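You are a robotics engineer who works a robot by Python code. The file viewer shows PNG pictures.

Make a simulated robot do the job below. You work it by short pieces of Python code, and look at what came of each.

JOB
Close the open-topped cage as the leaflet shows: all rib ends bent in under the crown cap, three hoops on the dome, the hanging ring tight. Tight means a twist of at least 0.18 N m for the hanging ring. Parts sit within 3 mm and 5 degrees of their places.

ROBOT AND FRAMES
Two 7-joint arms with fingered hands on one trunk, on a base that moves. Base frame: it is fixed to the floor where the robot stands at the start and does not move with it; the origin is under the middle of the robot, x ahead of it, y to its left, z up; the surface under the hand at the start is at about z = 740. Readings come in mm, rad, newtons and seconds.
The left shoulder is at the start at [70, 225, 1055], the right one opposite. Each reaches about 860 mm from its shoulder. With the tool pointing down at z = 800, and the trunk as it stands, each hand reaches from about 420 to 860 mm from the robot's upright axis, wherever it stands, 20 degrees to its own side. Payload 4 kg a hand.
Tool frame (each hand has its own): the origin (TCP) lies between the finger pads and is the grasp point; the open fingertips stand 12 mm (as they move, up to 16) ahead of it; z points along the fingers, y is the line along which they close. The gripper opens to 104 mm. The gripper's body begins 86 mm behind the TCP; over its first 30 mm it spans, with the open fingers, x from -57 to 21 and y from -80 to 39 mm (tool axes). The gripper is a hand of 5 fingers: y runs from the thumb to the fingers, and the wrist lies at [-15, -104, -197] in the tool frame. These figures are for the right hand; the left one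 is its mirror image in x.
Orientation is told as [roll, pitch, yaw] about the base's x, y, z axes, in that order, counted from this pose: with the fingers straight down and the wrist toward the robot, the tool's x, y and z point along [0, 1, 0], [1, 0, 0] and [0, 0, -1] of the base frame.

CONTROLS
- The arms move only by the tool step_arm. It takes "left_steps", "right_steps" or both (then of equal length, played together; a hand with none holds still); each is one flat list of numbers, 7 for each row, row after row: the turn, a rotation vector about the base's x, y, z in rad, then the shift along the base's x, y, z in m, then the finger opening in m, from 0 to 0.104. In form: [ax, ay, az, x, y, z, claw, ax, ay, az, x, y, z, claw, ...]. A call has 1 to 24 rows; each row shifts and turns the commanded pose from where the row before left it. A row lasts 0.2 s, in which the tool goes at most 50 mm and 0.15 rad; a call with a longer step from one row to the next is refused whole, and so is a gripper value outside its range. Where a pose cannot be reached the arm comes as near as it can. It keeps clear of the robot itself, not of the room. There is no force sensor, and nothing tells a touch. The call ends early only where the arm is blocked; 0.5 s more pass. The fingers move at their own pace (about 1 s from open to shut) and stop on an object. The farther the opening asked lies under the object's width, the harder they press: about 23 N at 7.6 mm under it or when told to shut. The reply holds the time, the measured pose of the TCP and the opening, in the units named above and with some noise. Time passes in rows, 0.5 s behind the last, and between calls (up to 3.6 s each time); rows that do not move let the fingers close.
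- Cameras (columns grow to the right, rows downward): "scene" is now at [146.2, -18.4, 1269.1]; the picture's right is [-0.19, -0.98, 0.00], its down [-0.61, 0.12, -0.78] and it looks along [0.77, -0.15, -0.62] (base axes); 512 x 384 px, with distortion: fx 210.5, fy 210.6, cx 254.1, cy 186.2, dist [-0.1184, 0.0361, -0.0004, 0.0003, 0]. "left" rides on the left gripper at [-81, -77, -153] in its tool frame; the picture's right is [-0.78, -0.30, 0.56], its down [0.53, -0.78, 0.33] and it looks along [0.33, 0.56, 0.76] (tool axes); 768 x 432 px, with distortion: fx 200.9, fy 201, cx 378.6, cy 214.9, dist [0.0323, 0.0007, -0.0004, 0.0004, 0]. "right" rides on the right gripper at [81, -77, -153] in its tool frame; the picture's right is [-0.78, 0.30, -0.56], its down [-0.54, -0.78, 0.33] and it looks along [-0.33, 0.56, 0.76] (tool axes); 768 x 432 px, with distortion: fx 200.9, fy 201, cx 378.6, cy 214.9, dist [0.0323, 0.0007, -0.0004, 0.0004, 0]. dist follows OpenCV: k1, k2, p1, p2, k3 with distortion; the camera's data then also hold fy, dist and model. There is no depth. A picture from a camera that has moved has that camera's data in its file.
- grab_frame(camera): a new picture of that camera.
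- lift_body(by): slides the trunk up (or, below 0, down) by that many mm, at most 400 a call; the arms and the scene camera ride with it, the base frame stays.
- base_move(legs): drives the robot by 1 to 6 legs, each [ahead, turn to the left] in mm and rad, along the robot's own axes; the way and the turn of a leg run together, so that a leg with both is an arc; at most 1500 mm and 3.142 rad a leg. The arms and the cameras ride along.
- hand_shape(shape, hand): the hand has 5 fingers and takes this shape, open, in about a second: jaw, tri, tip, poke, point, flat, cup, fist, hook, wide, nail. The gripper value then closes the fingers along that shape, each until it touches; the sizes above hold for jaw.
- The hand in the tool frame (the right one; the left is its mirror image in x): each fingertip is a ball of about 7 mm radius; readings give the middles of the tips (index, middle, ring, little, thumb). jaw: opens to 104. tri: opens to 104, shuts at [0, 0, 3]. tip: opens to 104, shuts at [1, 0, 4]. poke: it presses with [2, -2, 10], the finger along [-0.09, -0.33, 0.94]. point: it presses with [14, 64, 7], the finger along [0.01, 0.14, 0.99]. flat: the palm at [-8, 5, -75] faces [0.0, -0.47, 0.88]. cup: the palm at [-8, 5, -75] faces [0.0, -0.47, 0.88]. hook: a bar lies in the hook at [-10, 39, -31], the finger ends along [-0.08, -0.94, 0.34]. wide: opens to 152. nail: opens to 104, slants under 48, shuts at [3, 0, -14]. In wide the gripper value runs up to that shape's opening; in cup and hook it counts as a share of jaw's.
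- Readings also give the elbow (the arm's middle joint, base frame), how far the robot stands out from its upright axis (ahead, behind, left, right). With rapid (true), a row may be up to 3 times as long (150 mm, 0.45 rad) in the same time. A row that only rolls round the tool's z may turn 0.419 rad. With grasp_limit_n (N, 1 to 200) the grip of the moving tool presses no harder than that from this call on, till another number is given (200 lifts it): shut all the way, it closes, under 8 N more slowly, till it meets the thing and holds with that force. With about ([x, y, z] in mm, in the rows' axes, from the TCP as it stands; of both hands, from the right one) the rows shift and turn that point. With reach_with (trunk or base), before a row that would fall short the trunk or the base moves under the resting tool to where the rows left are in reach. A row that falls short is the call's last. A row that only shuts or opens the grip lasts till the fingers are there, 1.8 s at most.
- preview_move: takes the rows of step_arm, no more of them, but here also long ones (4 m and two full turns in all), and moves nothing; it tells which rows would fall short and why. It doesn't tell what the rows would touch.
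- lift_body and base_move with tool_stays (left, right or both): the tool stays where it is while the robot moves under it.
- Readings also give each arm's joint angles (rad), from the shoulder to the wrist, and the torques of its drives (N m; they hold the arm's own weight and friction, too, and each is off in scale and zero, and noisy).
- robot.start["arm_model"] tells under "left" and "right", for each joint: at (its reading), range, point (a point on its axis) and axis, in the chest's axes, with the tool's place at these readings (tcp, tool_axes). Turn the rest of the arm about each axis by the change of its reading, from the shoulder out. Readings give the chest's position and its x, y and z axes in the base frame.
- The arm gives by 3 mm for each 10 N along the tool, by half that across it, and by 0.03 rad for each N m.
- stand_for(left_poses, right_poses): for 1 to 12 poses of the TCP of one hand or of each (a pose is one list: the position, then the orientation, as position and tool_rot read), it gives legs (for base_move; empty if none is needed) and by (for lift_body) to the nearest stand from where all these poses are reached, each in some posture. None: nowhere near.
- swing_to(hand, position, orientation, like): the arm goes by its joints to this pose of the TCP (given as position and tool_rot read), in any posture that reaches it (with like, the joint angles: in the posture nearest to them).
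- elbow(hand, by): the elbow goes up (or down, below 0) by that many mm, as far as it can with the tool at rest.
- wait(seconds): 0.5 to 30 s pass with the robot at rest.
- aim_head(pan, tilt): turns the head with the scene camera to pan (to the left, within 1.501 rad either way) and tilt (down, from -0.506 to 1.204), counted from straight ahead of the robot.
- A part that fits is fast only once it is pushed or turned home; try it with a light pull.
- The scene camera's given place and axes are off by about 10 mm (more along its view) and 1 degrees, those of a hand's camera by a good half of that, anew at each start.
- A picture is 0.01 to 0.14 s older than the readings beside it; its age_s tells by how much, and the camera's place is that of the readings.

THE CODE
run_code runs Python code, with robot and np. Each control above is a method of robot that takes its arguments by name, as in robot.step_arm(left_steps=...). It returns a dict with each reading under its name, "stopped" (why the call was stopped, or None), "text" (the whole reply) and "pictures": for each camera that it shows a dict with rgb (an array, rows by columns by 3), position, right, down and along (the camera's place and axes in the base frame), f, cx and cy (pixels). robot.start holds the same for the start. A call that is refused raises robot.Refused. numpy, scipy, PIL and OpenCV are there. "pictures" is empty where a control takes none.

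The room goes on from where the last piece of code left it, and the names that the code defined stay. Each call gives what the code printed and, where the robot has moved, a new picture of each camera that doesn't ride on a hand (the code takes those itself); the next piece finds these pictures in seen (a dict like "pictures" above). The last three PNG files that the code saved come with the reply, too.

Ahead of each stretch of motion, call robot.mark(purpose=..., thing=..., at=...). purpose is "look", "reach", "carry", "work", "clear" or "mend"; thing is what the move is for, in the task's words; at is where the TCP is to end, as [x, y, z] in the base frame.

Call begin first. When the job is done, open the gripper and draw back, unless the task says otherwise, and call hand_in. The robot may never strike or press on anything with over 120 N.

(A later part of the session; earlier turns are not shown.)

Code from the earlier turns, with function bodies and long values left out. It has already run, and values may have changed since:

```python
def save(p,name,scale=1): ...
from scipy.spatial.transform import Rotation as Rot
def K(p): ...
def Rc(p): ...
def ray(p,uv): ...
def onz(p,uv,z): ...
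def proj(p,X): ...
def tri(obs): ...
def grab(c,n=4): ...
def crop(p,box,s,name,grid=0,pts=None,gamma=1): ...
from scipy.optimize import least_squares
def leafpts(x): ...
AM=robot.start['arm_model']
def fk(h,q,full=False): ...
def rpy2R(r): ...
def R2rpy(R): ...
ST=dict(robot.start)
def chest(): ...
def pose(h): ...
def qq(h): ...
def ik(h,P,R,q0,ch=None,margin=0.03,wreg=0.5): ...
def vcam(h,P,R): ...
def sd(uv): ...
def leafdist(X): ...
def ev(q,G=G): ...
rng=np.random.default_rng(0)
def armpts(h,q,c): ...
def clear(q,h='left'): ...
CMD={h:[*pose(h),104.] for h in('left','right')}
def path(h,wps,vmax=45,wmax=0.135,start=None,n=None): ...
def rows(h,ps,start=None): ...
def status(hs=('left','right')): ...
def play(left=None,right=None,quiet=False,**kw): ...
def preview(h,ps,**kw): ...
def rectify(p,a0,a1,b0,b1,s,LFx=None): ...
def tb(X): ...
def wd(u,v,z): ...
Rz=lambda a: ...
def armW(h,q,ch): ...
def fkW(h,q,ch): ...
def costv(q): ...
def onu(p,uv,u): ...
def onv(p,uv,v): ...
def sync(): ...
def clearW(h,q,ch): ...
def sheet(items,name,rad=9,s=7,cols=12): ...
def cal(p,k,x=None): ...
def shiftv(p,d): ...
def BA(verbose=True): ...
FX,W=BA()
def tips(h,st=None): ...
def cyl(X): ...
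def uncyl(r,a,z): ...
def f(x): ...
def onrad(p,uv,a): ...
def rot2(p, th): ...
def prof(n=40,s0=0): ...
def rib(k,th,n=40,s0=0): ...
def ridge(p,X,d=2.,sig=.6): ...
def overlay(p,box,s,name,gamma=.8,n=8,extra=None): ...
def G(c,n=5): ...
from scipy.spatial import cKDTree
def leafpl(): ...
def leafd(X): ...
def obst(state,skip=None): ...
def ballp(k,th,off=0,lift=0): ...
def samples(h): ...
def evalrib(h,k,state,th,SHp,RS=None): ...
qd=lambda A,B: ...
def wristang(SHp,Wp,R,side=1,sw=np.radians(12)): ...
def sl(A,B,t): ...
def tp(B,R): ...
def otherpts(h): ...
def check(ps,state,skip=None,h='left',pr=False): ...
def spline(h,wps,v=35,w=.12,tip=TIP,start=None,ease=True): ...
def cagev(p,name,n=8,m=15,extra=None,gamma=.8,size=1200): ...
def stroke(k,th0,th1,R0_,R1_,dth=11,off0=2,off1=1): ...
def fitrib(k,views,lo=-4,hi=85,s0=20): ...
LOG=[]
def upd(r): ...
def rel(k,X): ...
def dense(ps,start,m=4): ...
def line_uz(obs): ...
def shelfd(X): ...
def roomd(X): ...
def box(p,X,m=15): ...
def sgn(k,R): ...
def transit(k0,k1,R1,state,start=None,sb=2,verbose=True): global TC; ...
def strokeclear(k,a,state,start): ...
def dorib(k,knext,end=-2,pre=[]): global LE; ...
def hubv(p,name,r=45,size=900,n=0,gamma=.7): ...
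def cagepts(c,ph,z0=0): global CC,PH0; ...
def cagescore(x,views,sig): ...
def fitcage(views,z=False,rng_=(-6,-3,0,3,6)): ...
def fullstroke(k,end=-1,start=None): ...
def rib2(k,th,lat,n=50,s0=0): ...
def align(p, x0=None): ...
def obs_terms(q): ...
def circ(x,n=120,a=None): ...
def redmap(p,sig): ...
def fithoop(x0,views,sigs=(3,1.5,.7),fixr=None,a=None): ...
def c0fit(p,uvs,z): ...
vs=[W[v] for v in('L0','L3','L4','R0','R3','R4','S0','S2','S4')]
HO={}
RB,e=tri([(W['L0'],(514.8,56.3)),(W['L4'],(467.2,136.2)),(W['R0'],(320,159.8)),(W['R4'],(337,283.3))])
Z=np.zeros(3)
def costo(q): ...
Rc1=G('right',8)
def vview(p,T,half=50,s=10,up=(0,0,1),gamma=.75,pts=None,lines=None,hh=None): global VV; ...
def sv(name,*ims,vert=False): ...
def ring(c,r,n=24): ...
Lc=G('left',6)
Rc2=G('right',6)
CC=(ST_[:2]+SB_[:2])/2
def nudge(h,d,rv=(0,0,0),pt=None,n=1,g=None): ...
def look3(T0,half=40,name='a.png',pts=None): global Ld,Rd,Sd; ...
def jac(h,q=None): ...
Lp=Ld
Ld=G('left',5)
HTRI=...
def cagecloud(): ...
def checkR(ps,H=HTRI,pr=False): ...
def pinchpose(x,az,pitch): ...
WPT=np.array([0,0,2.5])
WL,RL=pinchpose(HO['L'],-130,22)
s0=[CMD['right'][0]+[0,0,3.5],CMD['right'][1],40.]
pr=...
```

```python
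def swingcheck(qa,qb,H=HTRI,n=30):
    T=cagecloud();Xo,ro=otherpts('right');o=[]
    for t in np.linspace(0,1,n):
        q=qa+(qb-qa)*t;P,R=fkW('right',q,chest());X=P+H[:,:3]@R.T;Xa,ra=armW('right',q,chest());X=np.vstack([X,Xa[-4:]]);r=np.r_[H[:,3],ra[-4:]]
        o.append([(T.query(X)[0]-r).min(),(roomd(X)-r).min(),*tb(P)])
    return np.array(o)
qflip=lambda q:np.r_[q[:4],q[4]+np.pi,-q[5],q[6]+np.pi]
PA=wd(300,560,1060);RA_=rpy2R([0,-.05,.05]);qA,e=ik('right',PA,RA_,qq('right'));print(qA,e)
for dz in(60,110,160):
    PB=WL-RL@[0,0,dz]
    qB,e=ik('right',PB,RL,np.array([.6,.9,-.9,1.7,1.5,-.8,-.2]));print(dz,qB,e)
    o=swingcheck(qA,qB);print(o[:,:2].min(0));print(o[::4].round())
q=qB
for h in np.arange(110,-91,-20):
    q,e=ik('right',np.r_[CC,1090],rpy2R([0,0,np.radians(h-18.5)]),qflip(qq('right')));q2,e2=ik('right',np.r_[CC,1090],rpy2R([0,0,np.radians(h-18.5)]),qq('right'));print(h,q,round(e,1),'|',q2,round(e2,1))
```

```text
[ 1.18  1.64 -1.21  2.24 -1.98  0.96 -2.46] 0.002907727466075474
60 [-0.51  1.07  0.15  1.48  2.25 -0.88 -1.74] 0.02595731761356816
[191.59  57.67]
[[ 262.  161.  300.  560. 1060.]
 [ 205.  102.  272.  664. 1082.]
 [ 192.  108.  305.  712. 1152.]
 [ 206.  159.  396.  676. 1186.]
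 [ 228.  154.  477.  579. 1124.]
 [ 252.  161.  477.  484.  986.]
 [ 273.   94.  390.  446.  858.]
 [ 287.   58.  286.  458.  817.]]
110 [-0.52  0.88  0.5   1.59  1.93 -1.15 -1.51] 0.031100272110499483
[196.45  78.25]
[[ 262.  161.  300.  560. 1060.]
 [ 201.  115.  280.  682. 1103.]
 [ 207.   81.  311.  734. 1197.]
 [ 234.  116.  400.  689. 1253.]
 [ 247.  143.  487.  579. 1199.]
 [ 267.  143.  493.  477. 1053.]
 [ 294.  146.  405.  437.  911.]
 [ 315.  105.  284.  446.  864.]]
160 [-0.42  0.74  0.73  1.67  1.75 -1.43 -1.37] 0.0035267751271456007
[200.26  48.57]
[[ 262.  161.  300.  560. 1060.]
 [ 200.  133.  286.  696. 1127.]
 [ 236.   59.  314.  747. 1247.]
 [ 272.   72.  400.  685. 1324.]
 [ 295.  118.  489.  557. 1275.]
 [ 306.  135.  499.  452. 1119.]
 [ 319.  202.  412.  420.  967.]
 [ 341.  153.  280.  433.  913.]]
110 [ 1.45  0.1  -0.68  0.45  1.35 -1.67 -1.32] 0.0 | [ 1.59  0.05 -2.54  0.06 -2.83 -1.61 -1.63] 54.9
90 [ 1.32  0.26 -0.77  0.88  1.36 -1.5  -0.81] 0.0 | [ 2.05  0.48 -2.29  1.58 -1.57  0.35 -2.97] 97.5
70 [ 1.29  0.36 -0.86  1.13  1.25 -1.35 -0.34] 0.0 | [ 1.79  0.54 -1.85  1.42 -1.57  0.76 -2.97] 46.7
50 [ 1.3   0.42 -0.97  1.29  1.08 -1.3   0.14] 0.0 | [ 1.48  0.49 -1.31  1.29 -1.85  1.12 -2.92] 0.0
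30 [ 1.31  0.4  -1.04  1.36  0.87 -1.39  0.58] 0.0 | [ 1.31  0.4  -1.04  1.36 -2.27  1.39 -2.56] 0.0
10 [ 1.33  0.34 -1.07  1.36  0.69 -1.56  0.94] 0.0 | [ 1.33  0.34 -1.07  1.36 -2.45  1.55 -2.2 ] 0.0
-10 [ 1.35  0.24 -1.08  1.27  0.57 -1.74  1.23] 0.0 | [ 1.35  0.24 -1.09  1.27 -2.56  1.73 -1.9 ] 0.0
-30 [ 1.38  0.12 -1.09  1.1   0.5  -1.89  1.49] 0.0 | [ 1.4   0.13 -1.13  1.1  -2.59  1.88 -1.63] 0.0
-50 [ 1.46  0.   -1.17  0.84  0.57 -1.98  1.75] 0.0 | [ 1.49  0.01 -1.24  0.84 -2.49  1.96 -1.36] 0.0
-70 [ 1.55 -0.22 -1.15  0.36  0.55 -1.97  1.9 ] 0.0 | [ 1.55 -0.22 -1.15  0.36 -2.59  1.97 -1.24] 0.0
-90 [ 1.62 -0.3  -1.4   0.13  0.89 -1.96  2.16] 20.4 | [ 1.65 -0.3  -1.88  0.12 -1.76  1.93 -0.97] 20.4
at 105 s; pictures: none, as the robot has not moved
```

```python
def postures(h,P,R,n=40):
    out=[];r_=np.array(AM[h]['range'])
    for i in range(n):
        q0_=np.array([rng.uniform(0,1.5),rng.uniform(.3,1.4),rng.uniform(-1.6,-.3),1.6,rng.uniform(-2.7,2.7),rng.uniform(-1.7,1.7),rng.uniform(-2.8,2.8)])
        q,e=ik(h,P,R,q0_,wreg=.05)
        if e<.3:
            E=fk(h,q,True)[2][3];out.append((q,tb(chest()[1]@E+chest()[0])))
    return sorted(out,key=lambda a:(a[0][5]>0,a[1][2]))
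for az,pt in((-130,22),(-130,5),(-140,10)):
    W_,R_=pinchpose(HO['L'],az,pt);print(az,pt,tb(W_))
    for q,E in postures('right',W_,R_,30):
        if 1000<E[2]<1250 and E[1]<560:print('  ',q,E.round())
```

```text
-130 22 [277.65 476.7  765.61]
   [-0.23  1.11 -0.29  1.3   2.48 -0.79 -1.97] [ -31.  303. 1102.]
   [-0.22  1.12 -0.32  1.3   2.51 -0.78 -1.98] [ -28.  301. 1106.]
   [-0.21  1.13 -0.35  1.3   2.54 -0.77 -2.  ] [ -26.  301. 1108.]
   [-0.15  1.19 -0.49  1.3   2.68 -0.74 -2.08] [ -14.  297. 1123.]
   [-0.13  1.2  -0.52  1.3   2.71 -0.73 -2.1 ] [ -12.  297. 1125.]
   [-0.08  1.23 -0.61  1.3   2.79 -0.72 -2.14] [  -5.  296. 1132.]
   [-0.05  1.24 -0.67  1.3   2.83 -0.71 -2.17] [  -2.  296. 1136.]
   [-0.05  1.24 -0.67  1.3   2.83 -0.71 -2.17] [  -2.  296. 1136.]
   [ 0.78  1.33 -1.8   1.3  -2.83 -0.71 -2.56] [  53.  305. 1182.]
   [ 0.78  1.33 -1.8   1.3  -2.83 -0.71 -2.56] [  53.  305. 1182.]
   [ 0.78  1.33 -1.8   1.3  -2.83 -0.71 -2.56] [  53.  305. 1182.]
   [-0.24  1.09 -0.26  1.3  -0.7   0.8   1.2 ] [ -34.  304. 1098.]
   [-0.16  1.18 -0.46  1.3  -0.49  0.74  1.08] [ -17.  298. 1120.]
   [-0.04  1.25 -0.69  1.3  -0.29  0.71  0.96] [  -0.  295. 1138.]
   [ 0.09  1.28 -0.87  1.3  -0.16  0.7   0.88] [  11.  295. 1149.]
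   [ 0.22  1.31 -1.07  1.3  -0.05  0.69  0.8 ] [  21.  296. 1158.]
   [ 0.24  1.31 -1.09  1.3  -0.03  0.69  0.79] [  22.  297. 1159.]
   [ 0.28  1.32 -1.15  1.3   0.    0.69  0.77] [  25.  297. 1161.]
   [ 0.3   1.32 -1.18  1.3   0.01  0.69  0.77] [  26.  297. 1162.]
   [ 0.33  1.32 -1.21  1.3   0.03  0.69  0.75] [  28.  298. 1163.]
   [ 0.33  1.32 -1.21  1.3   0.03  0.69  0.75] [  28.  298. 1163.]
   [ 0.36  1.33 -1.25  1.3   0.05  0.69  0.74] [  29.  298. 1165.]
   [ 0.53  1.33 -1.47  1.3   0.16  0.7   0.67] [  39.  300. 1172.]
   [ 0.59  1.33 -1.55  1.3   0.2   0.7   0.65] [  42.  301. 1175.]
   [ 0.59  1.33 -1.55  1.3   0.2   0.7   0.65] [  43.  301. 1175.]
-130 5 [277.65 476.7  765.61]
   [-0.18  1.18 -0.34  1.5   1.91 -0.65 -1.37] [ -17.  296. 1122.]
   [-0.17  1.19 -0.35  1.5   1.92 -0.64 -1.37] [ -17.  296. 1123.]
   [-0.16  1.2  -0.38  1.5   1.94 -0.63 -1.38] [ -14.  295. 1127.]
   [ 0.04  1.3  -0.71  1.5   2.16 -0.51 -1.49] [   9.  292. 1156.]
   [ 0.12  1.32 -0.82  1.5   2.23 -0.49 -1.53] [  15.  292. 1163.]
   [ 0.25  1.35 -0.99  1.5   2.32 -0.46 -1.58] [  23.  293. 1171.]
   [ 0.59  1.38 -1.41  1.5   2.53 -0.41 -1.73] [  39.  296. 1188.]
   [ 0.6   1.38 -1.42  1.5   2.54 -0.4  -1.73] [  39.  296. 1188.]
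   [ 0.15  1.33 -0.86  1.5  -0.89  0.48  1.6 ] [  17.  292. 1165.]
   [ 0.16  1.33 -0.87  1.5  -0.88  0.48  1.6 ] [  17.  292. 1166.]
   [ 0.34  1.36 -1.1   1.5  -0.76  0.44  1.52] [  27.  294. 1176.]
   [ 0.34  1.36 -1.11  1.5  -0.76  0.44  1.52] [  28.  294. 1176.]
   [ 0.37  1.36 -1.14  1.5  -0.74  0.43  1.51] [  29.  294. 1178.]
   [ 0.46  1.37 -1.24  1.5  -0.69  0.42  1.47] [  33.  295. 1182.]
   [ 0.51  1.37 -1.31  1.5  -0.65  0.41  1.45] [  35.  295. 1184.]
   [ 0.53  1.37 -1.34  1.5  -0.64  0.41  1.44] [  36.  296. 1185.]
   [ 0.58  1.38 -1.4   1.5  -0.61  0.41  1.42] [  38.  296. 1187.]
   [ 0.61  1.38 -1.43  1.5  -0.59  0.4   1.4 ] [  40.  296. 1189.]
   [ 0.62  1.38 -1.44  1.5  -0.59  0.4   1.4 ] [  40.  297. 1189.]
   [ 0.64  1.38 -1.46  1.5  -0.58  0.4   1.39] [  41.  297. 1189.]
   [ 0.73  1.38 -1.58  1.5  -0.52  0.39  1.35] [  45.  298. 1193.]
   [ 0.79  1.38 -1.65  1.5  -0.48  0.38  1.32] [  47.  299. 1196.]
   [ 0.95  1.37 -1.84  1.5  -0.37  0.37  1.24] [  54.  301. 1202.]
   [ 1.04  1.37 -1.96  1.5  -0.3   0.36  1.18] [  59.  303. 1206.]
   [ 1.06  1.37 -1.97  1.5  -0.29  0.36  1.17] [  59.  303. 1206.]
   [ 1.43  1.3  -2.45  1.5   0.14  0.35  0.85] [  83.  316. 1225.]
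-140 10 [262.51 484.18 764.  ]
   [-0.44  1.01 -0.01  1.59  1.77 -0.6  -1.27] [ -74.  303. 1088.]
   [-0.39  1.2  -0.25  1.59  2.09 -0.41 -1.41] [ -40.  286. 1132.]
   [-0.29  1.29 -0.45  1.59  2.33 -0.33 -1.58] [ -20.  283. 1153.]
   [-0.18  1.34 -0.61  1.59  2.53 -0.29 -1.73] [  -8.  283. 1165.]
   [ 0.05  1.39 -0.91  1.59  2.83 -0.26 -1.97] [   8.  285. 1180.]
   [ 0.77  1.42 -1.74  1.59 -2.83 -0.26 -2.49] [  37.  292. 1203.]
   [ 0.77  1.42 -1.74  1.59 -2.83 -0.26 -2.49] [  37.  292. 1203.]
   [ 0.77  1.42 -1.74  1.59 -2.83 -0.26 -2.49] [  37.  292. 1203.]
   [ 0.77  1.42 -1.74  1.59 -2.83 -0.26 -2.49] [  37.  292. 1203.]
   [ 1.28  1.37 -2.35  1.59 -2.42 -0.31 -2.82] [  61.  303. 1219.]
   [-0.21  1.33 -0.57  1.59 -0.66  0.3   1.45] [ -11.  283. 1163.]
   [-0.1   1.36 -0.71  1.59 -0.51  0.27  1.33] [  -2.  284. 1171.]
   [-0.06  1.37 -0.77  1.59 -0.44  0.27  1.28] [   2.  284. 1174.]
   [-0.05  1.37 -0.78  1.59 -0.43  0.27  1.27] [   2.  284. 1174.]
   [ 0.05  1.39 -0.9   1.59 -0.31  0.26  1.17] [   8.  285. 1180.]
   [ 0.08  1.39 -0.94  1.59 -0.28  0.25  1.14] [  10.  285. 1181.]
   [ 0.1   1.39 -0.96  1.59 -0.26  0.25  1.13] [  11.  285. 1182.]
   [ 0.12  1.39 -0.99  1.59 -0.24  0.25  1.11] [  12.  286. 1183.]
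   [ 0.17  1.4  -1.05  1.59 -0.19  0.25  1.07] [  14.  286. 1185.]
   [ 0.23  1.41 -1.12  1.59 -0.12  0.25  1.02] [  17.  287. 1187.]
   [ 0.24  1.41 -1.13  1.59 -0.12  0.25  1.01] [  17.  287. 1187.]
   [ 0.3   1.41 -1.2   1.59 -0.06  0.25  0.96] [  20.  287. 1189.]
   [ 0.31  1.41 -1.21  1.59 -0.05  0.25  0.96] [  20.  287. 1189.]
   [ 0.4   1.42 -1.32  1.59  0.03  0.25  0.89] [  24.  288. 1192.]
   [ 0.43  1.42 -1.35  1.59  0.05  0.25  0.87] [  25.  288. 1193.]
   [ 0.44  1.42 -1.36  1.59  0.05  0.25  0.87] [  25.  289. 1193.]
   [ 0.88  1.41 -1.87  1.59  0.39  0.26  0.59] [  41.  294. 1206.]
   [ 1.03  1.4  -2.04  1.59  0.51  0.27  0.49] [  47.  296. 1210.]
at 105 s; pictures: none, as the robot has not moved
```

```python
for u,v,z in((300,560,1060),(300,520,980),(280,480,1000),(250,500,1020),(300,450,950)):
    PA=wd(u,v,z);qA,e=ik('right',PA,rpy2R([0,-.05,.0]),np.array([1,1.1,-1.1,2,-2.1,1,-2.6]))
    for dz in(70,130):
        qB,e2=ik('right',WL-RL@[0,0,dz],RL,np.array([.3,1.3,-1.1,1.5,0,.6,.8]))
        o=swingcheck(qA,qB);print(u,v,z,dz,qA,qB,o[:,:2].min(0),o[:,4].max().round(),o[:,2].min().round(),o[:,3].min().round(),o[:,3].max().round())
```

```text
300 560 1060 70 [ 1.05  1.64 -1.08  2.26 -2.02  0.98 -2.38] [ 0.25  1.53 -1.13  1.5   0.08  0.69  0.77] [230.43  71.28] 1060.0 264.0 459.0 597.0
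300 560 1060 130 [ 1.05  1.64 -1.08  2.26 -2.02  0.98 -2.38] [ 0.3   1.7  -1.18  1.62  0.15  0.72  0.78] [247.46 122.15] 1060.0 253.0 443.0 587.0
300 520 980 70 [ 0.93  1.69 -1.28  2.18 -2.22  0.68 -2.34] [ 0.25  1.53 -1.13  1.5   0.08  0.69  0.77] [263.9   71.28] 980.0 264.0 459.0 542.0
300 520 980 130 [ 0.93  1.69 -1.28  2.18 -2.22  0.68 -2.34] [ 0.3   1.7  -1.18  1.62  0.15  0.72  0.78] [269.7  126.89] 980.0 250.0 443.0 534.0
280 480 1000 70 [ 0.99  1.85 -1.33  2.2  -2.04  0.6  -2.52] [ 0.25  1.53 -1.13  1.5   0.08  0.69  0.77] [290.26  71.28] 1000.0 264.0 459.0 514.0
280 480 1000 130 [ 0.99  1.85 -1.33  2.2  -2.04  0.6  -2.52] [ 0.3   1.7  -1.18  1.62  0.15  0.72  0.78] [307.44 128.06] 1000.0 252.0 443.0 506.0
250 500 1020 70 [ 1.04  1.91 -1.33  2.33 -2.08  0.67 -2.44] [ 0.25  1.53 -1.13  1.5   0.08  0.69  0.77] [286.28  71.28] 1020.0 240.0 459.0 530.0
250 500 1020 130 [ 1.04  1.91 -1.33  2.33 -2.08  0.67 -2.44] [ 0.3   1.7  -1.18  1.62  0.15  0.72  0.78] [305.36 128.06] 1020.0 231.0 443.0 523.0
300 450 950 70 [ 0.9   1.78 -1.39  2.03 -2.08  0.44 -2.56] [ 0.25  1.53 -1.13  1.5   0.08  0.69  0.77] [302.4   71.28] 950.0 264.0 450.0 481.0
300 450 950 130 [ 0.9   1.78 -1.39  2.03 -2.08  0.44 -2.56] [ 0.3   1.7  -1.18  1.62  0.15  0.72  0.78] [323.44 120.92] 950.0 252.0 436.0 472.0
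at 105 s; pictures: none, as the robot has not moved
```

```python
PA=wd(300,560,1060);RA_=rpy2R([0,-.05,.0])
P0,R0_,_=CMD['right']
rel_=[(P0+[0,0,4.5],R0_,0),(P0+[0,0,4.5],R0_,38)]
s0=list(rel_[-1])
pr=spline('right',[(s0[0]+[0,0,32],s0[1],42),(wd(390,760,1095),sl(s0[1],RA_,.4),36),(PA,RA_,28)],tip=Z,v=38,start=s0)
checkR(pr);t=preview('right',rel_+pr);print(t)
robot.mark(purpose='clear',thing='crown cap',at=list(PA))
play(right=rel_,quiet=True);print(ST['right_grip_width'],ST['right_fingertips'])
if ST['right_grip_width']>30: play(right=pr)
Ld=G('left',6);sv('a.png',vview(Ld,np.r_[CC,1050],50,12,hh=30))
```

```text
cage 12.8 (row 1) room 73 (row 1 part 26) arm 104 other 122 ikerr 0.0 q6 1.47 n=12 end q [ 0.89  1.64 -0.93  2.26 -2.02  0.97 -2.37]
every row is in reach
right fingertips at the last pose, as now bent (base frame): [[740.0, -90.0, 1058.0], [747.0, -108.0, 1058.0], [723.0, -123.0, 1127.0], [723.0, -135.0, 1132.0], [716.0, -99.0, 1058.0]]
38.4 [[7.7, 25.3, 3.6], [-8.5, 25.7, 3.8], [-25.1, -6.2, -57.0], [-35.4, -8.5, -63.5], [0.0, -26.8, 3.0]]
right [ 730.9  -96.3 1060.7] [ 0.   -0.05  0.  ] g 29.7 err [-0.62  1.18  0.7 ] [ 0. -2.  2.] q [ 0.87  1.64 -0.89  2.27 -2.01  0.98 -2.37]
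at 110 s; pictures: scene, a.png
```

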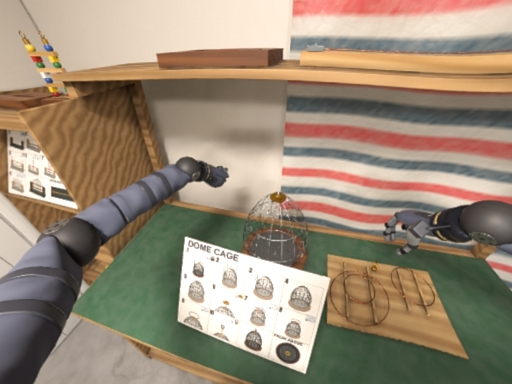

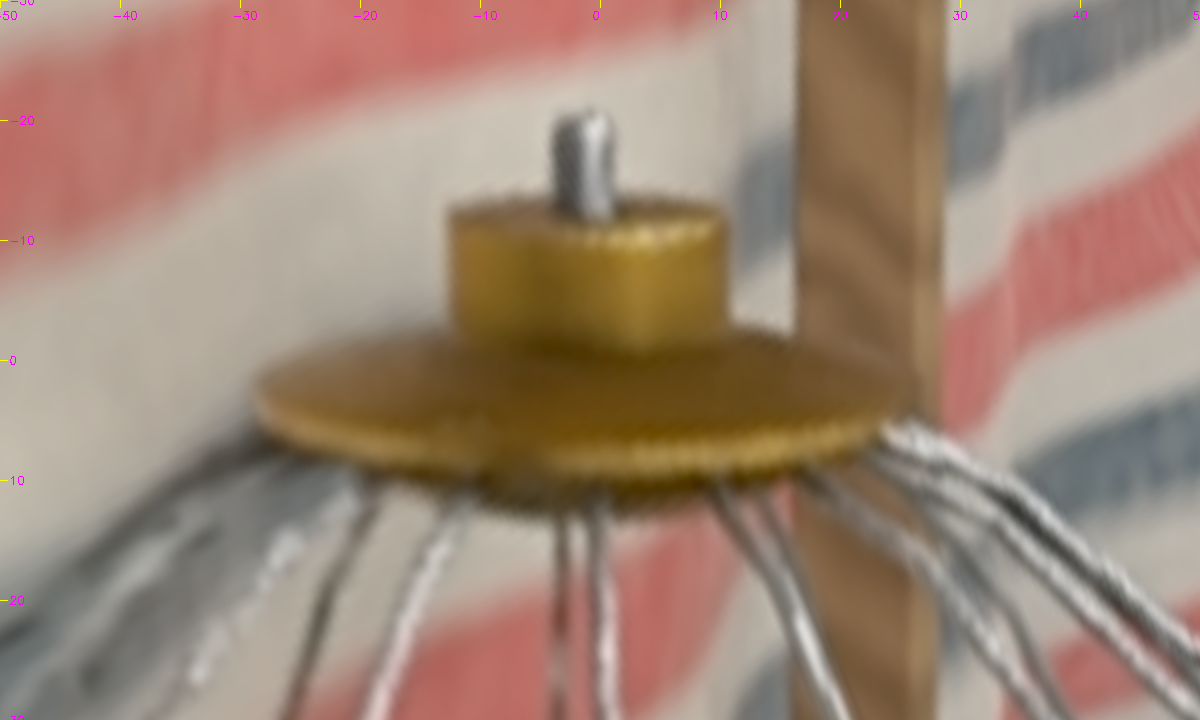

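```python
PB=WL-RL@[0,0,100];qB,e=ik('right',PB,RL,np.array([.3,1.3,-1.0,1.5,0,.6,.8]));print(qB,swingcheck(qq('right'),qB)[:,:2].min(0))
robot.mark(purpose='reach',thing='large hoop',at=list(WL-RL@WPT))
r=upd(robot.swing_to(hand='right',position=[float(x) for x in PB],orientation=[float(x) for x in R2rpy(RL)],like=[float(x) for x in qB]));print(r['stopped'])
CMD['right'][:2]=[PB,RL];status(['right']);print(ST['right_fingertips'],ST['right_elbow'])
Re=G('right',6)
x,_=fithoop(HO['L'],[Re,W['L0'],W['L4'],W['L3']],sigs=(1.5,.7),fixr=97.3);print(x)
crop(Re,(0,0,600,432),2,'a.png',40,pts=proj(Re,np.vstack([circ(HO[k],48) for k in HO]+[WL])))
```

```text
[ 0.23  1.63 -1.11  1.59  0.13  0.7   0.77] [239.46  99.67]
None
right [ 656.7 -188.5  859.9] [-0.1  -0.32  0.91] g 29.7 err [-0.64 -0.62 -0.34] [ 3. -3.  1.] q [ 0.39  1.62 -1.27  1.57  0.12  0.7   0.78]
[[7.6, 20.7, 4.1], [-8.9, 20.6, 4.1], [-26.2, -6.8, -54.4], [-37.1, -8.2, -62.0], [0.7, -21.7, 3.1]] [355.6, -277.3, 1255.4]
[746.53 -96.49 758.42  97.3  -11.47  -3.17]
at 114 s; pictures: scene, a.png
```

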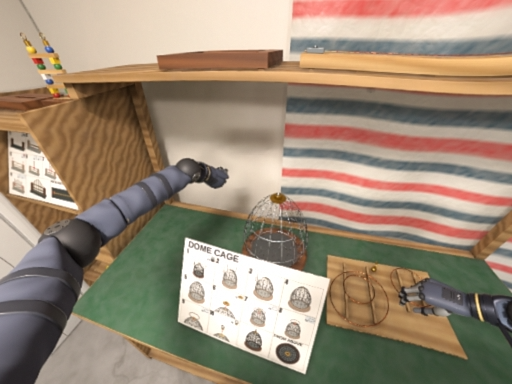

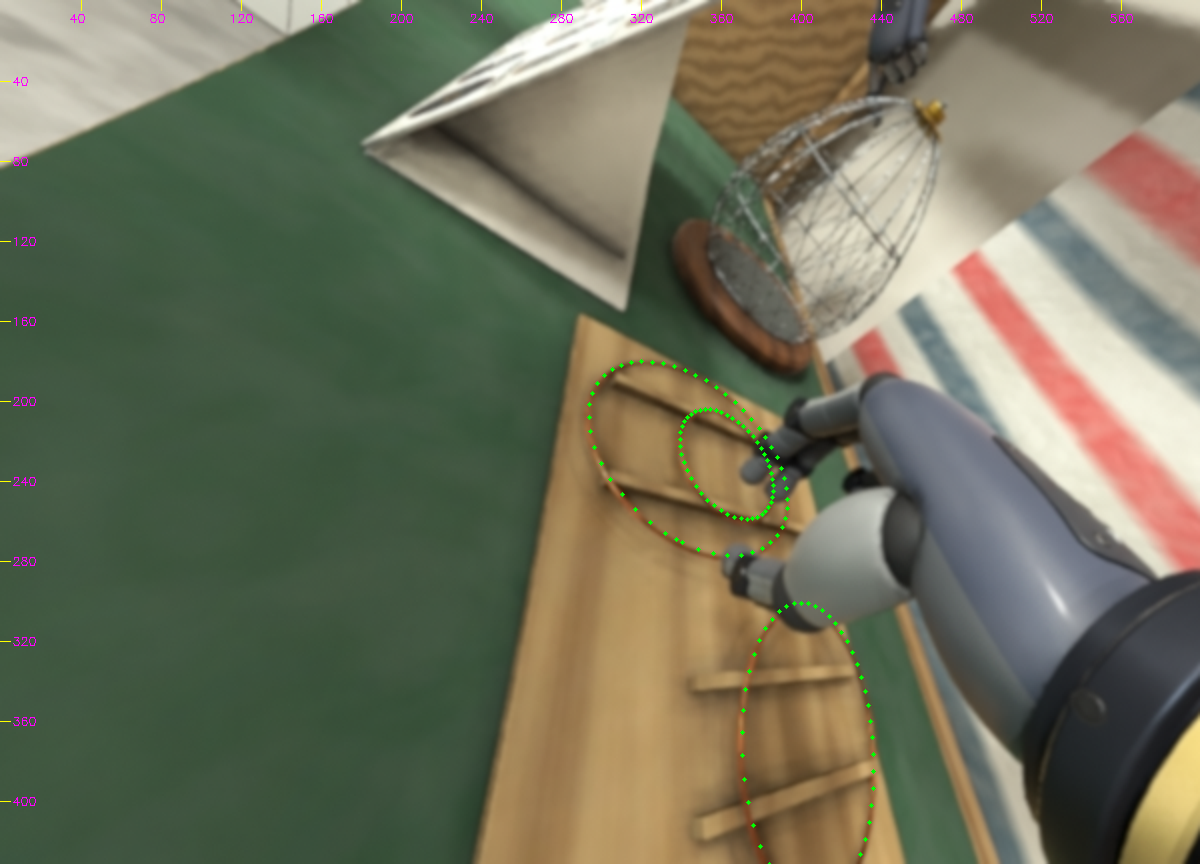

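```python
HO['L']=(HO['L']+x)/2;WL,RL=pinchpose(HO['L'],-130,22);PG=WL-RL@WPT
pr=spline('right',[(PG-RL@[0,0,25],RL,18),(PG,RL,18)],tip=Z,v=28);print(preview('right',pr))
play(right=pr);print(ST['right_fingertips'],tips('right')[[0,1,4]],WL)
Re=G('right',6);Se=G('scene',6)
sv('a.png',vview(Re,WL,45,8,pts=np.vstack([circ(HO['L'],100),tips('right')[[0,1,4]]])),vview(Se,WL,45,8,pts=np.vstack([circ(HO['L'],100),tips('right')[[0,1,4]]])))
```

```text
every row is in reach
right fingertips at the last pose, as now bent (base frame): [[691.0, -149.0, 770.0], [704.0, -160.0, 771.0], [684.0, -202.0, 820.0], [690.0, -211.0, 827.0], [671.0, -186.0, 758.0]]
right [ 681.5 -171.1  769. ] [-0.1  -0.32  0.91] g 19.5 err [-1.69 -0.64  1.35] [ 4. -1.  1.] q [ 0.37  1.34 -1.27  1.32  0.07  0.69  0.73]
[[8.0, 15.7, 3.6], [-8.7, 15.3, 2.9], [-26.2, -6.8, -54.4], [-37.7, -8.6, -61.7], [-0.1, -16.7, 2.5]] [[ 685.53 -153.59  769.79]
 [ 697.89 -164.66  771.86]
 [ 672.48 -183.19  761.41]] [ 683.86 -170.    765.29]
at 115 s; pictures: scene, a.png
```

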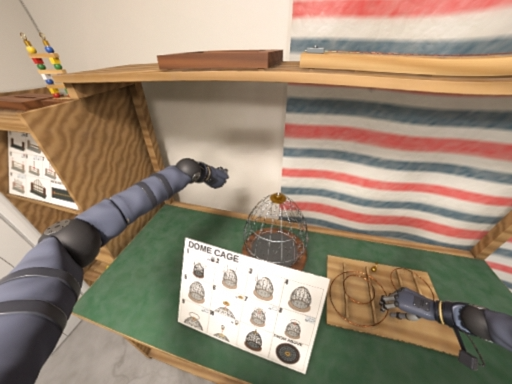

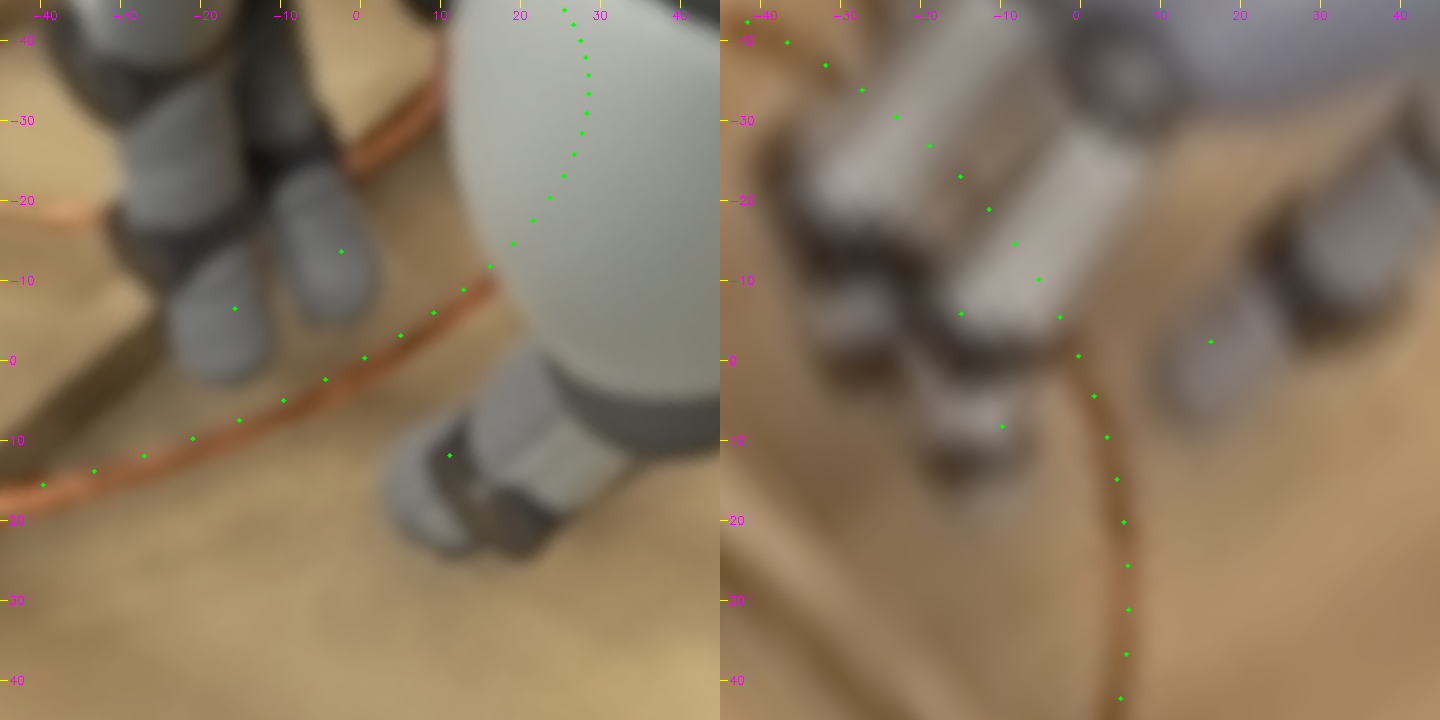

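```python
robot.mark(purpose='carry',thing='large hoop',at=list(uncyl(97,200,975)))
a=nudge('right',[.7,0,-2.2]);play(right=a+[(a[0][0],a[0][1],0)],grasp_limit_n=200);print(ST['right_fingertips'])
Rf=G('right',4);x0,_=fithoop(HO['L'],[Rf],sigs=(2,1,.7),fixr=97.3);print(x0)
play(right=nudge('right',[0,0,20],n=3));print(ST['right_fingertips'])
Rg=G('right',6);Sg=G('scene',6)
x1,_=fithoop(HO['L']+[0,0,12,0,-4,3],[Rg,Sg],sigs=(4,2,1,.7),fixr=97.3);print(x1,circ(x1)[:,2].min())
crop(Rg,(200,100,480,330),4,'a.png',20,pts=proj(Rg,circ(x1,48)));crop(Sg,(315,250,425,340),9,'b.png',10,pts=proj(Sg,circ(x1,48)))
```

```text
right [ 682.3 -171.5  765.3] [-0.1  -0.32  0.91] g 0.0 err [-1.59 -1.04 -0.15] [ 4. -1.  1.] q [ 0.37  1.33 -1.27  1.31  0.07  0.7   0.73]
[[9.3, 2.2, 4.3], [-8.9, 2.1, 3.9], [-24.7, -7.4, -55.9], [-35.9, -7.6, -63.2], [0.5, -5.5, 3.2]]
[752.73 -88.8  746.02  97.3    0.67  -8.6 ]
right [ 683.2 -169.7  786.8] [-0.1  -0.32  0.91] g 0.0 err [-0.69  0.76  1.35] [ 4. -1.  1.] q [ 0.38  1.39 -1.26  1.38  0.07  0.68  0.75]
[[10.8, -0.7, 2.8], [-10.5, -1.8, 2.4], [-25.3, -6.0, -65.3], [-37.0, -5.8, -69.8], [1.3, 1.7, -0.9]]
[747.31 -96.81 746.72  97.3   -0.2   -2.26] 744.5073722323982
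at 118 s; pictures: scene, a.png, b.png
```

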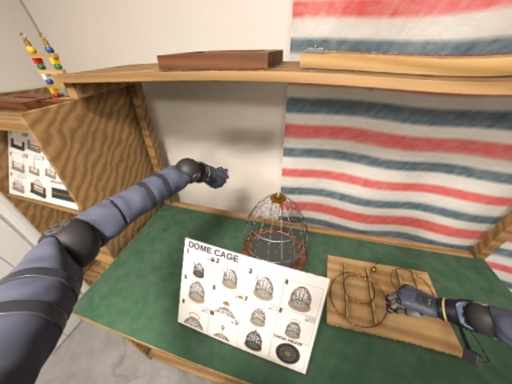

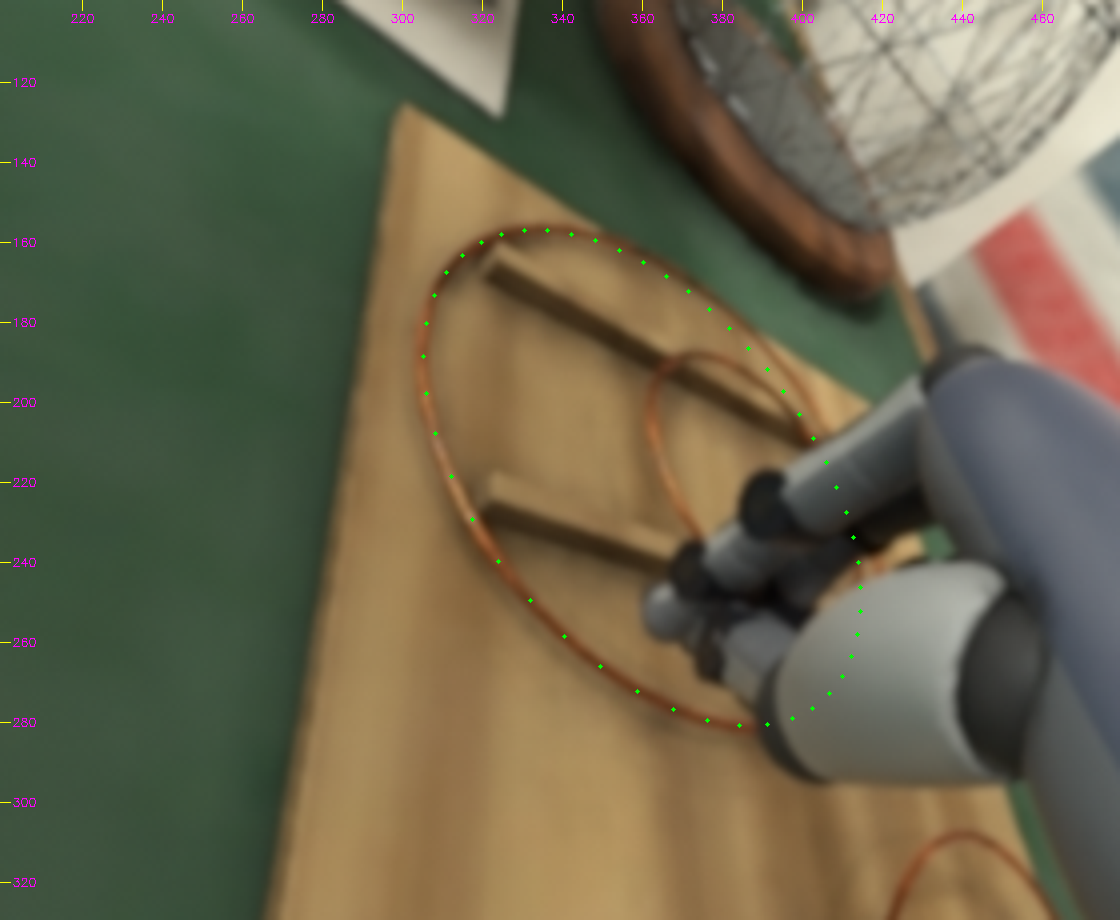

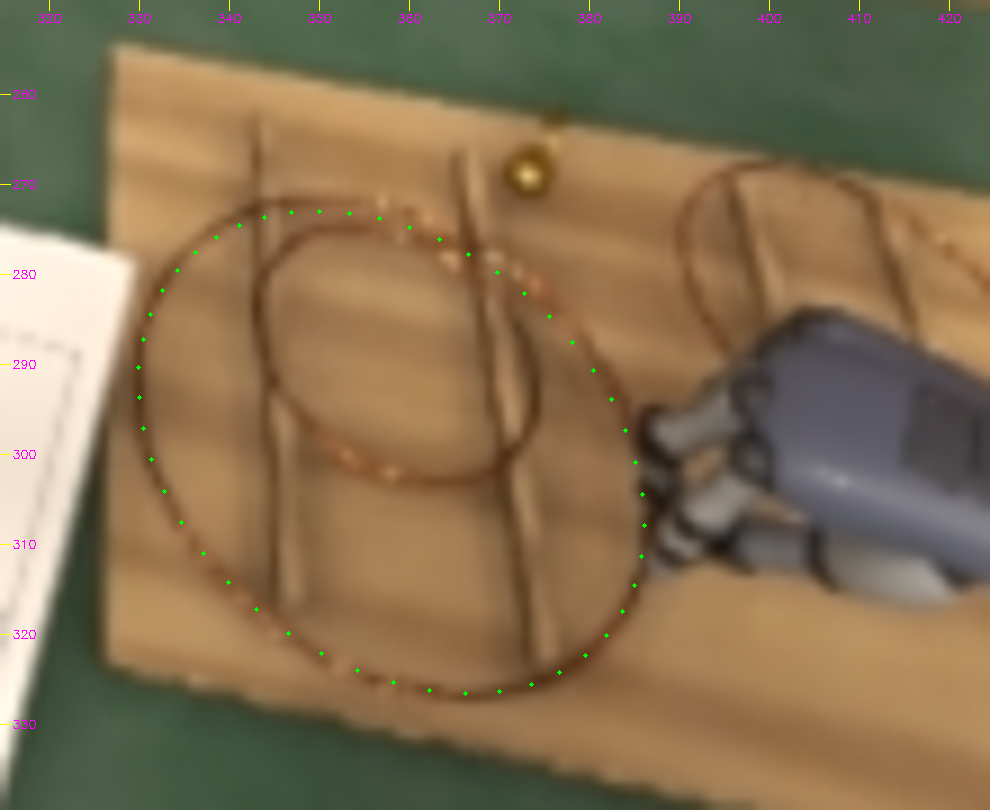

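```python
sv('a.png',vview(Rf,WL,40,9),vview(Rg,pose('right')[0],40,9))
for x00 in([748,-96,754,97.3,0,-7],[748,-96,752,97.3,-3,-5]):
    x1,f_=fithoop(x00,[Rg,Sg],sigs=(1.5,1,.7),fixr=97.3);print(x1,f_,circ(x1)[:,2].min(),circ(x1)[:,2].max())
Lg=G('left',5)
crop(Rg,(280,130,440,300),6,'b.png',20,pts=proj(Rg,np.vstack([circ(x1,48),circ(HO['S'],24)])))
crop(Lg,(0,0,200,100),6,'c.png',20,pts=proj(Lg,np.vstack([circ(x1,48),circ(HO['S'],24)])))
```

```text
[747.31 -96.81 746.72  97.3   -0.21  -2.27] -0.17399653792381287 744.5053902714674 748.9401876567119
[747.31 -96.81 746.72  97.3   -0.2   -2.26] -0.1739964783191681 744.5113240520167 748.9202161110662
at 118 s; pictures: a.png, b.png, c.png
```

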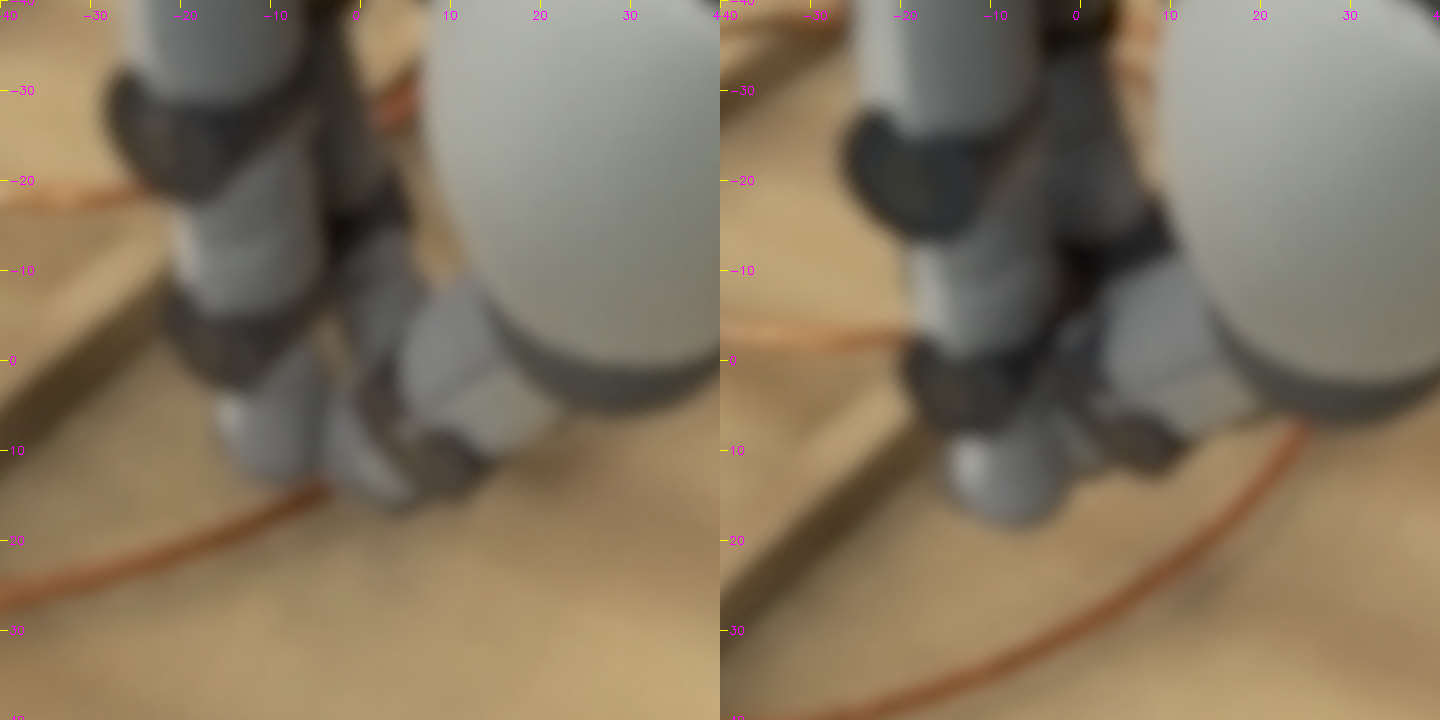

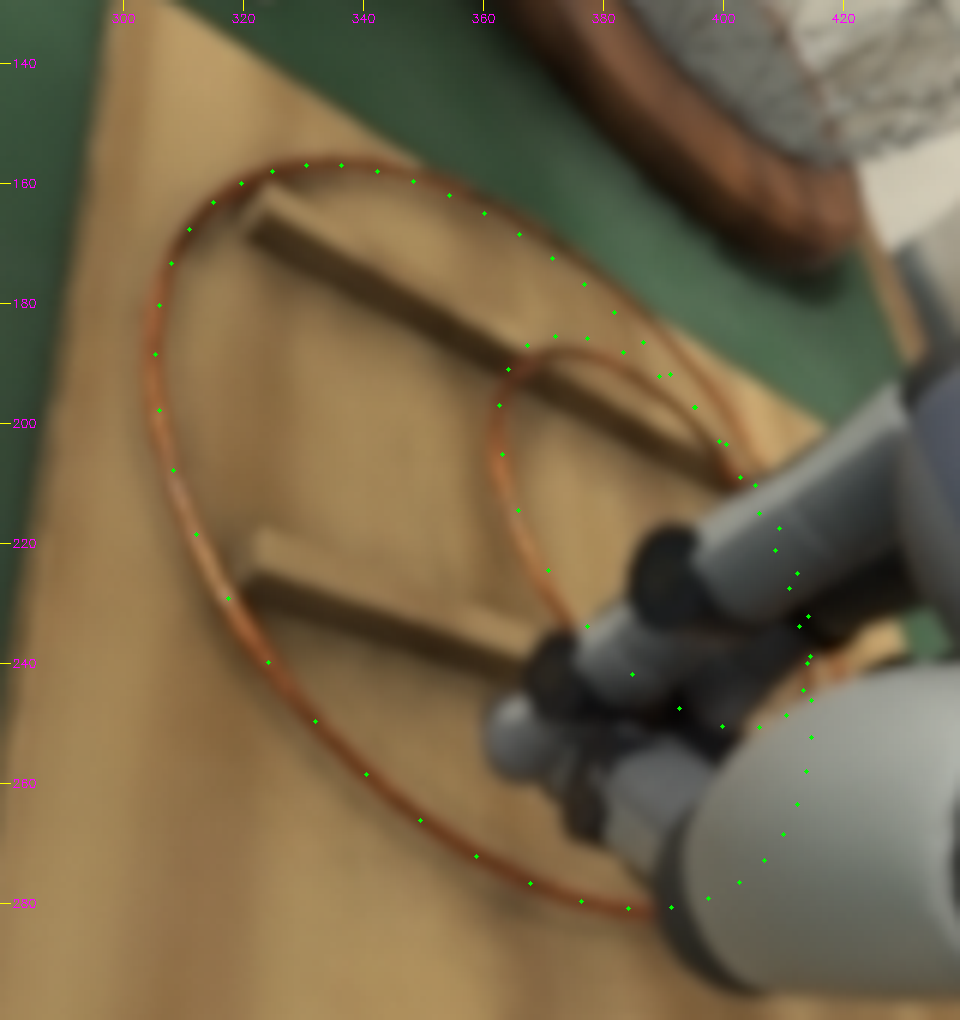

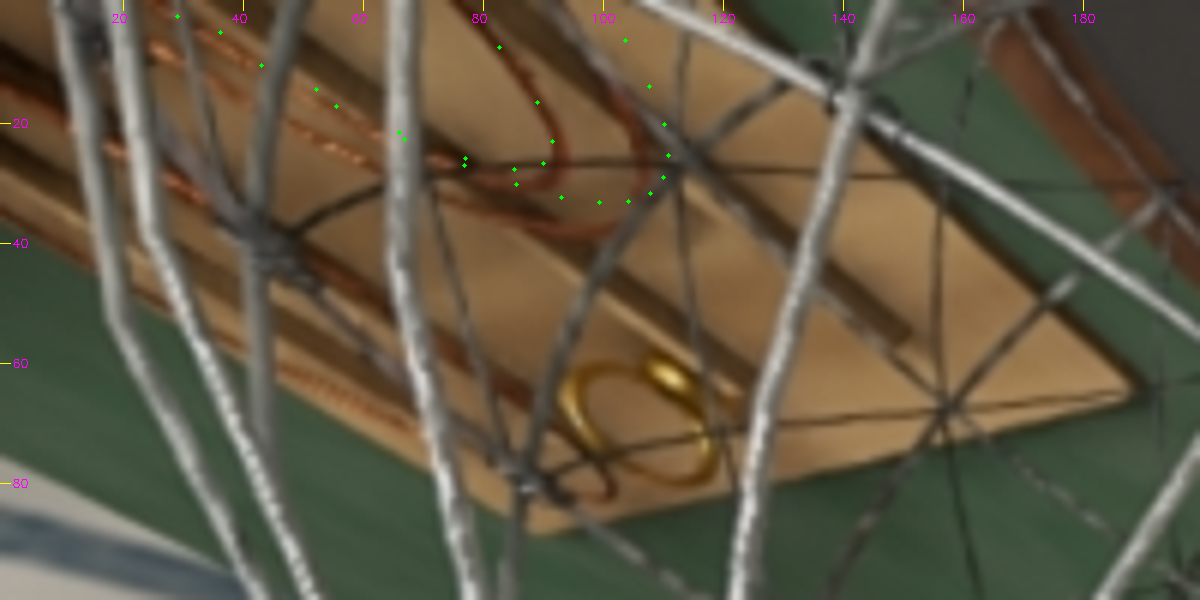

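```python
def fitpts(x0,obs,fixr=None,prior=None):
    def f(x):
        y=x.copy()
        if fixr:y[3]=fixr
        o=[]
        for p,uvs,w in obs:
            C=proj(p,circ(y,720));T=cKDTree(C);d,i=T.query(uvs);t=C[(i+1)%720]-C[i-1];t/=np.linalg.norm(t,axis=1,keepdims=True);e=np.array(uvs)-C[i]
            o.append(w*(e[:,0]*t[:,1]-e[:,1]*t[:,0]))
        o.append([(x[3]-y[3])])
        if prior:o.append(prior(y))
        return np.concatenate(o)
    s=least_squares(f,x0,diff_step=None,x_scale=1,loss='soft_l1',jac='3-point');return s.x,s.fun
pR=[(304.5,187.8),(309,171.2),(321.2,159.5),(336.2,156.2),(354.5,161.2),(372.8,171.7),(392.8,187.8),(403.7,202.8),(418.7,239.5),(308.7,211.2),(317.8,230.3),(332.8,252),(349.5,267.5),(367.8,277.5),(386.2,281.5)]
pS=[(329.8,290.6),(335.6,277),(346.7,271.7),(357.3,272.3),(373.9,280.6),(382.8,292.3),(386.2,307.3),(380,322.3),(366.7,327),(352.3,323.7),(340,315),(332.3,303.4)]
x1,f_=fitpts(np.array([745,-96,754,97.3,-2,-6.]),[(Rg,pR,1),(Sg,pS,1)],fixr=97.3);print(x1,f_.round(1),circ(x1)[:,2].min(),circ(x1)[:,2].max())
x2,f_=fitpts(x1,[(Rg,pR,1),(Sg,pS,1)],fixr=97.3,prior=lambda y:[2*(circ(y)[:,2].min()-748),2*(circ(y,a=[-46,9])[:,2].mean()-759.8)]);print(x2,f_.round(1))
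print('batten',[tb(onz(Rc1,uv,758.3)) for uv in[(243.5,253.5),(253,255.5),(305,96),(311,98),(72,222),(90,227),(222,42),(232,47)]])
for az in(-130,-110,-90,-80,-70,-60):
    p_=circ(x2,a=az)[0];print(az,tb(p_),np.linalg.norm(circ(HO['S'],200)-p_,axis=1).min().round(1),np.linalg.norm(p_[:2]-RB[:2]).round())
```

```text
[746.82 -97.85 750.19  97.3   -1.07  -7.48] [-0.2 -0.2 -0.4 -0.8  0.4  1.  -0.3  0.1 -0.5  0.5  0.9  0.  -0.6 -0.6 -0.4 -0.7 -0.6 -0.5 -0.3 -0.6 -0.2  0.4  0.  -0.2 -0.4 -0.7 -0.7  0. ] 742.8461527489077 757.533585963242
[ 743.75 -100.08  753.83   97.3    -2.13   -6.17] [-0.2  0.4  0.5 -0.   0.8  1.2 -0.1  0.4  0.7 -0.   0.2 -0.7 -1.1 -0.5  0.4 -1.7 -1.6 -0.9 -0.3  0.1  1.   2.1  1.3  0.1 -0.7 -1.3 -1.5  0.  -1.
 -0.7]
batten [array([232.81, 523.06, 758.3 ]), array([232.62, 515.86, 758.3 ]), array([445.59, 522.65, 758.3 ]), array([448.42, 515.33, 758.3 ]), array([233.3 , 612.62, 758.3 ]), array([232.18, 605.32, 758.3 ]), array([449.26, 612.64, 758.3 ]), array([451.08, 604.28, 758.3 ])]
-130 [276.9  470.87 751.56] 59.3 169.0
-110 [309.95 464.16 753.72] 49.6 137.0
-90 [343.29 469.18 755.9 ] 38.7 103.0
-80 [358.81 475.96 756.91] 33.1 87.0
-70 [372.92 485.33 757.82] 27.7 72.0
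-60 [385.18 497.01 758.62] 22.7 59.0
at 118 s; pictures: none, as the robot has not moved
```

```python
HO['L']=(x1+x2)/2;WL=circ(HO['L'],a=-86)[0];RL=rpy2R([0,0,np.radians(94)]);print(WL)
PG=np.r_[WL[:2],758.5]
pr=spline('right',[(CMD['right'][0]*.4+.6*(PG+[0,0,32]),sl(CMD['right'][1],RL,.6),22),(PG+[0,0,22],RL,20),(PG,RL,18)],tip=Z,v=25,w=.13)
checkR(pr);t=preview('right',pr);print(t)
robot.mark(purpose='mend',thing='large hoop, gripped anew',at=list(PG))
if t.startswith('every'):
    play(right=pr[:-3]);print(ST['right_grip_width'],ST['right_fingertips'],ST['right_joint torques'])
    Rh=G('right',5);Sh=G('scene',5)
    sv('a.png',vview(Rh,WL,45,8,pts=np.vstack([circ(HO['L'],100),tips('right')[[0,1,4]]])),vview(Sh,WL,45,8,pts=np.vstack([circ(HO['L'],100),tips('right')[[0,1,4]]])))
```

```text
[ 752.   -196.01  754.02]
cage 233.4 (row 8) room 16 (row 8 part 4) arm 202 other 569 ikerr 0.0 q6 1.34 n=9 end q [ 0.93  0.89 -1.51  0.61 -0.83  1.34  0.91]
every row is in reach
right fingertips at the last pose, as now bent (base frame): [[741.0, -198.0, 756.0], [762.0, -197.0, 757.0], [777.0, -200.0, 824.0], [789.0, -199.0, 829.0], [751.0, -194.0, 759.0]]
right [ 747.2 -193.9  785. ] [-0.03 -0.04  1.54] g 20.7 err [ 1.05 -0.09 -0.26] [0. 1. 5.] q [ 0.91  1.03 -1.44  0.83 -0.8   1.26  1.03]
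20.7 [[9.6, 16.9, 4.1], [-9.5, 18.1, 3.7], [-24.8, -7.4, -55.3], [-35.4, -8.5, -61.8], [0.1, -17.7, 3.2]] [10.8, 7.68, 5.03, 0.24, 0.59, 0.32, -0.02]
at 120 s; pictures: scene, a.png
```

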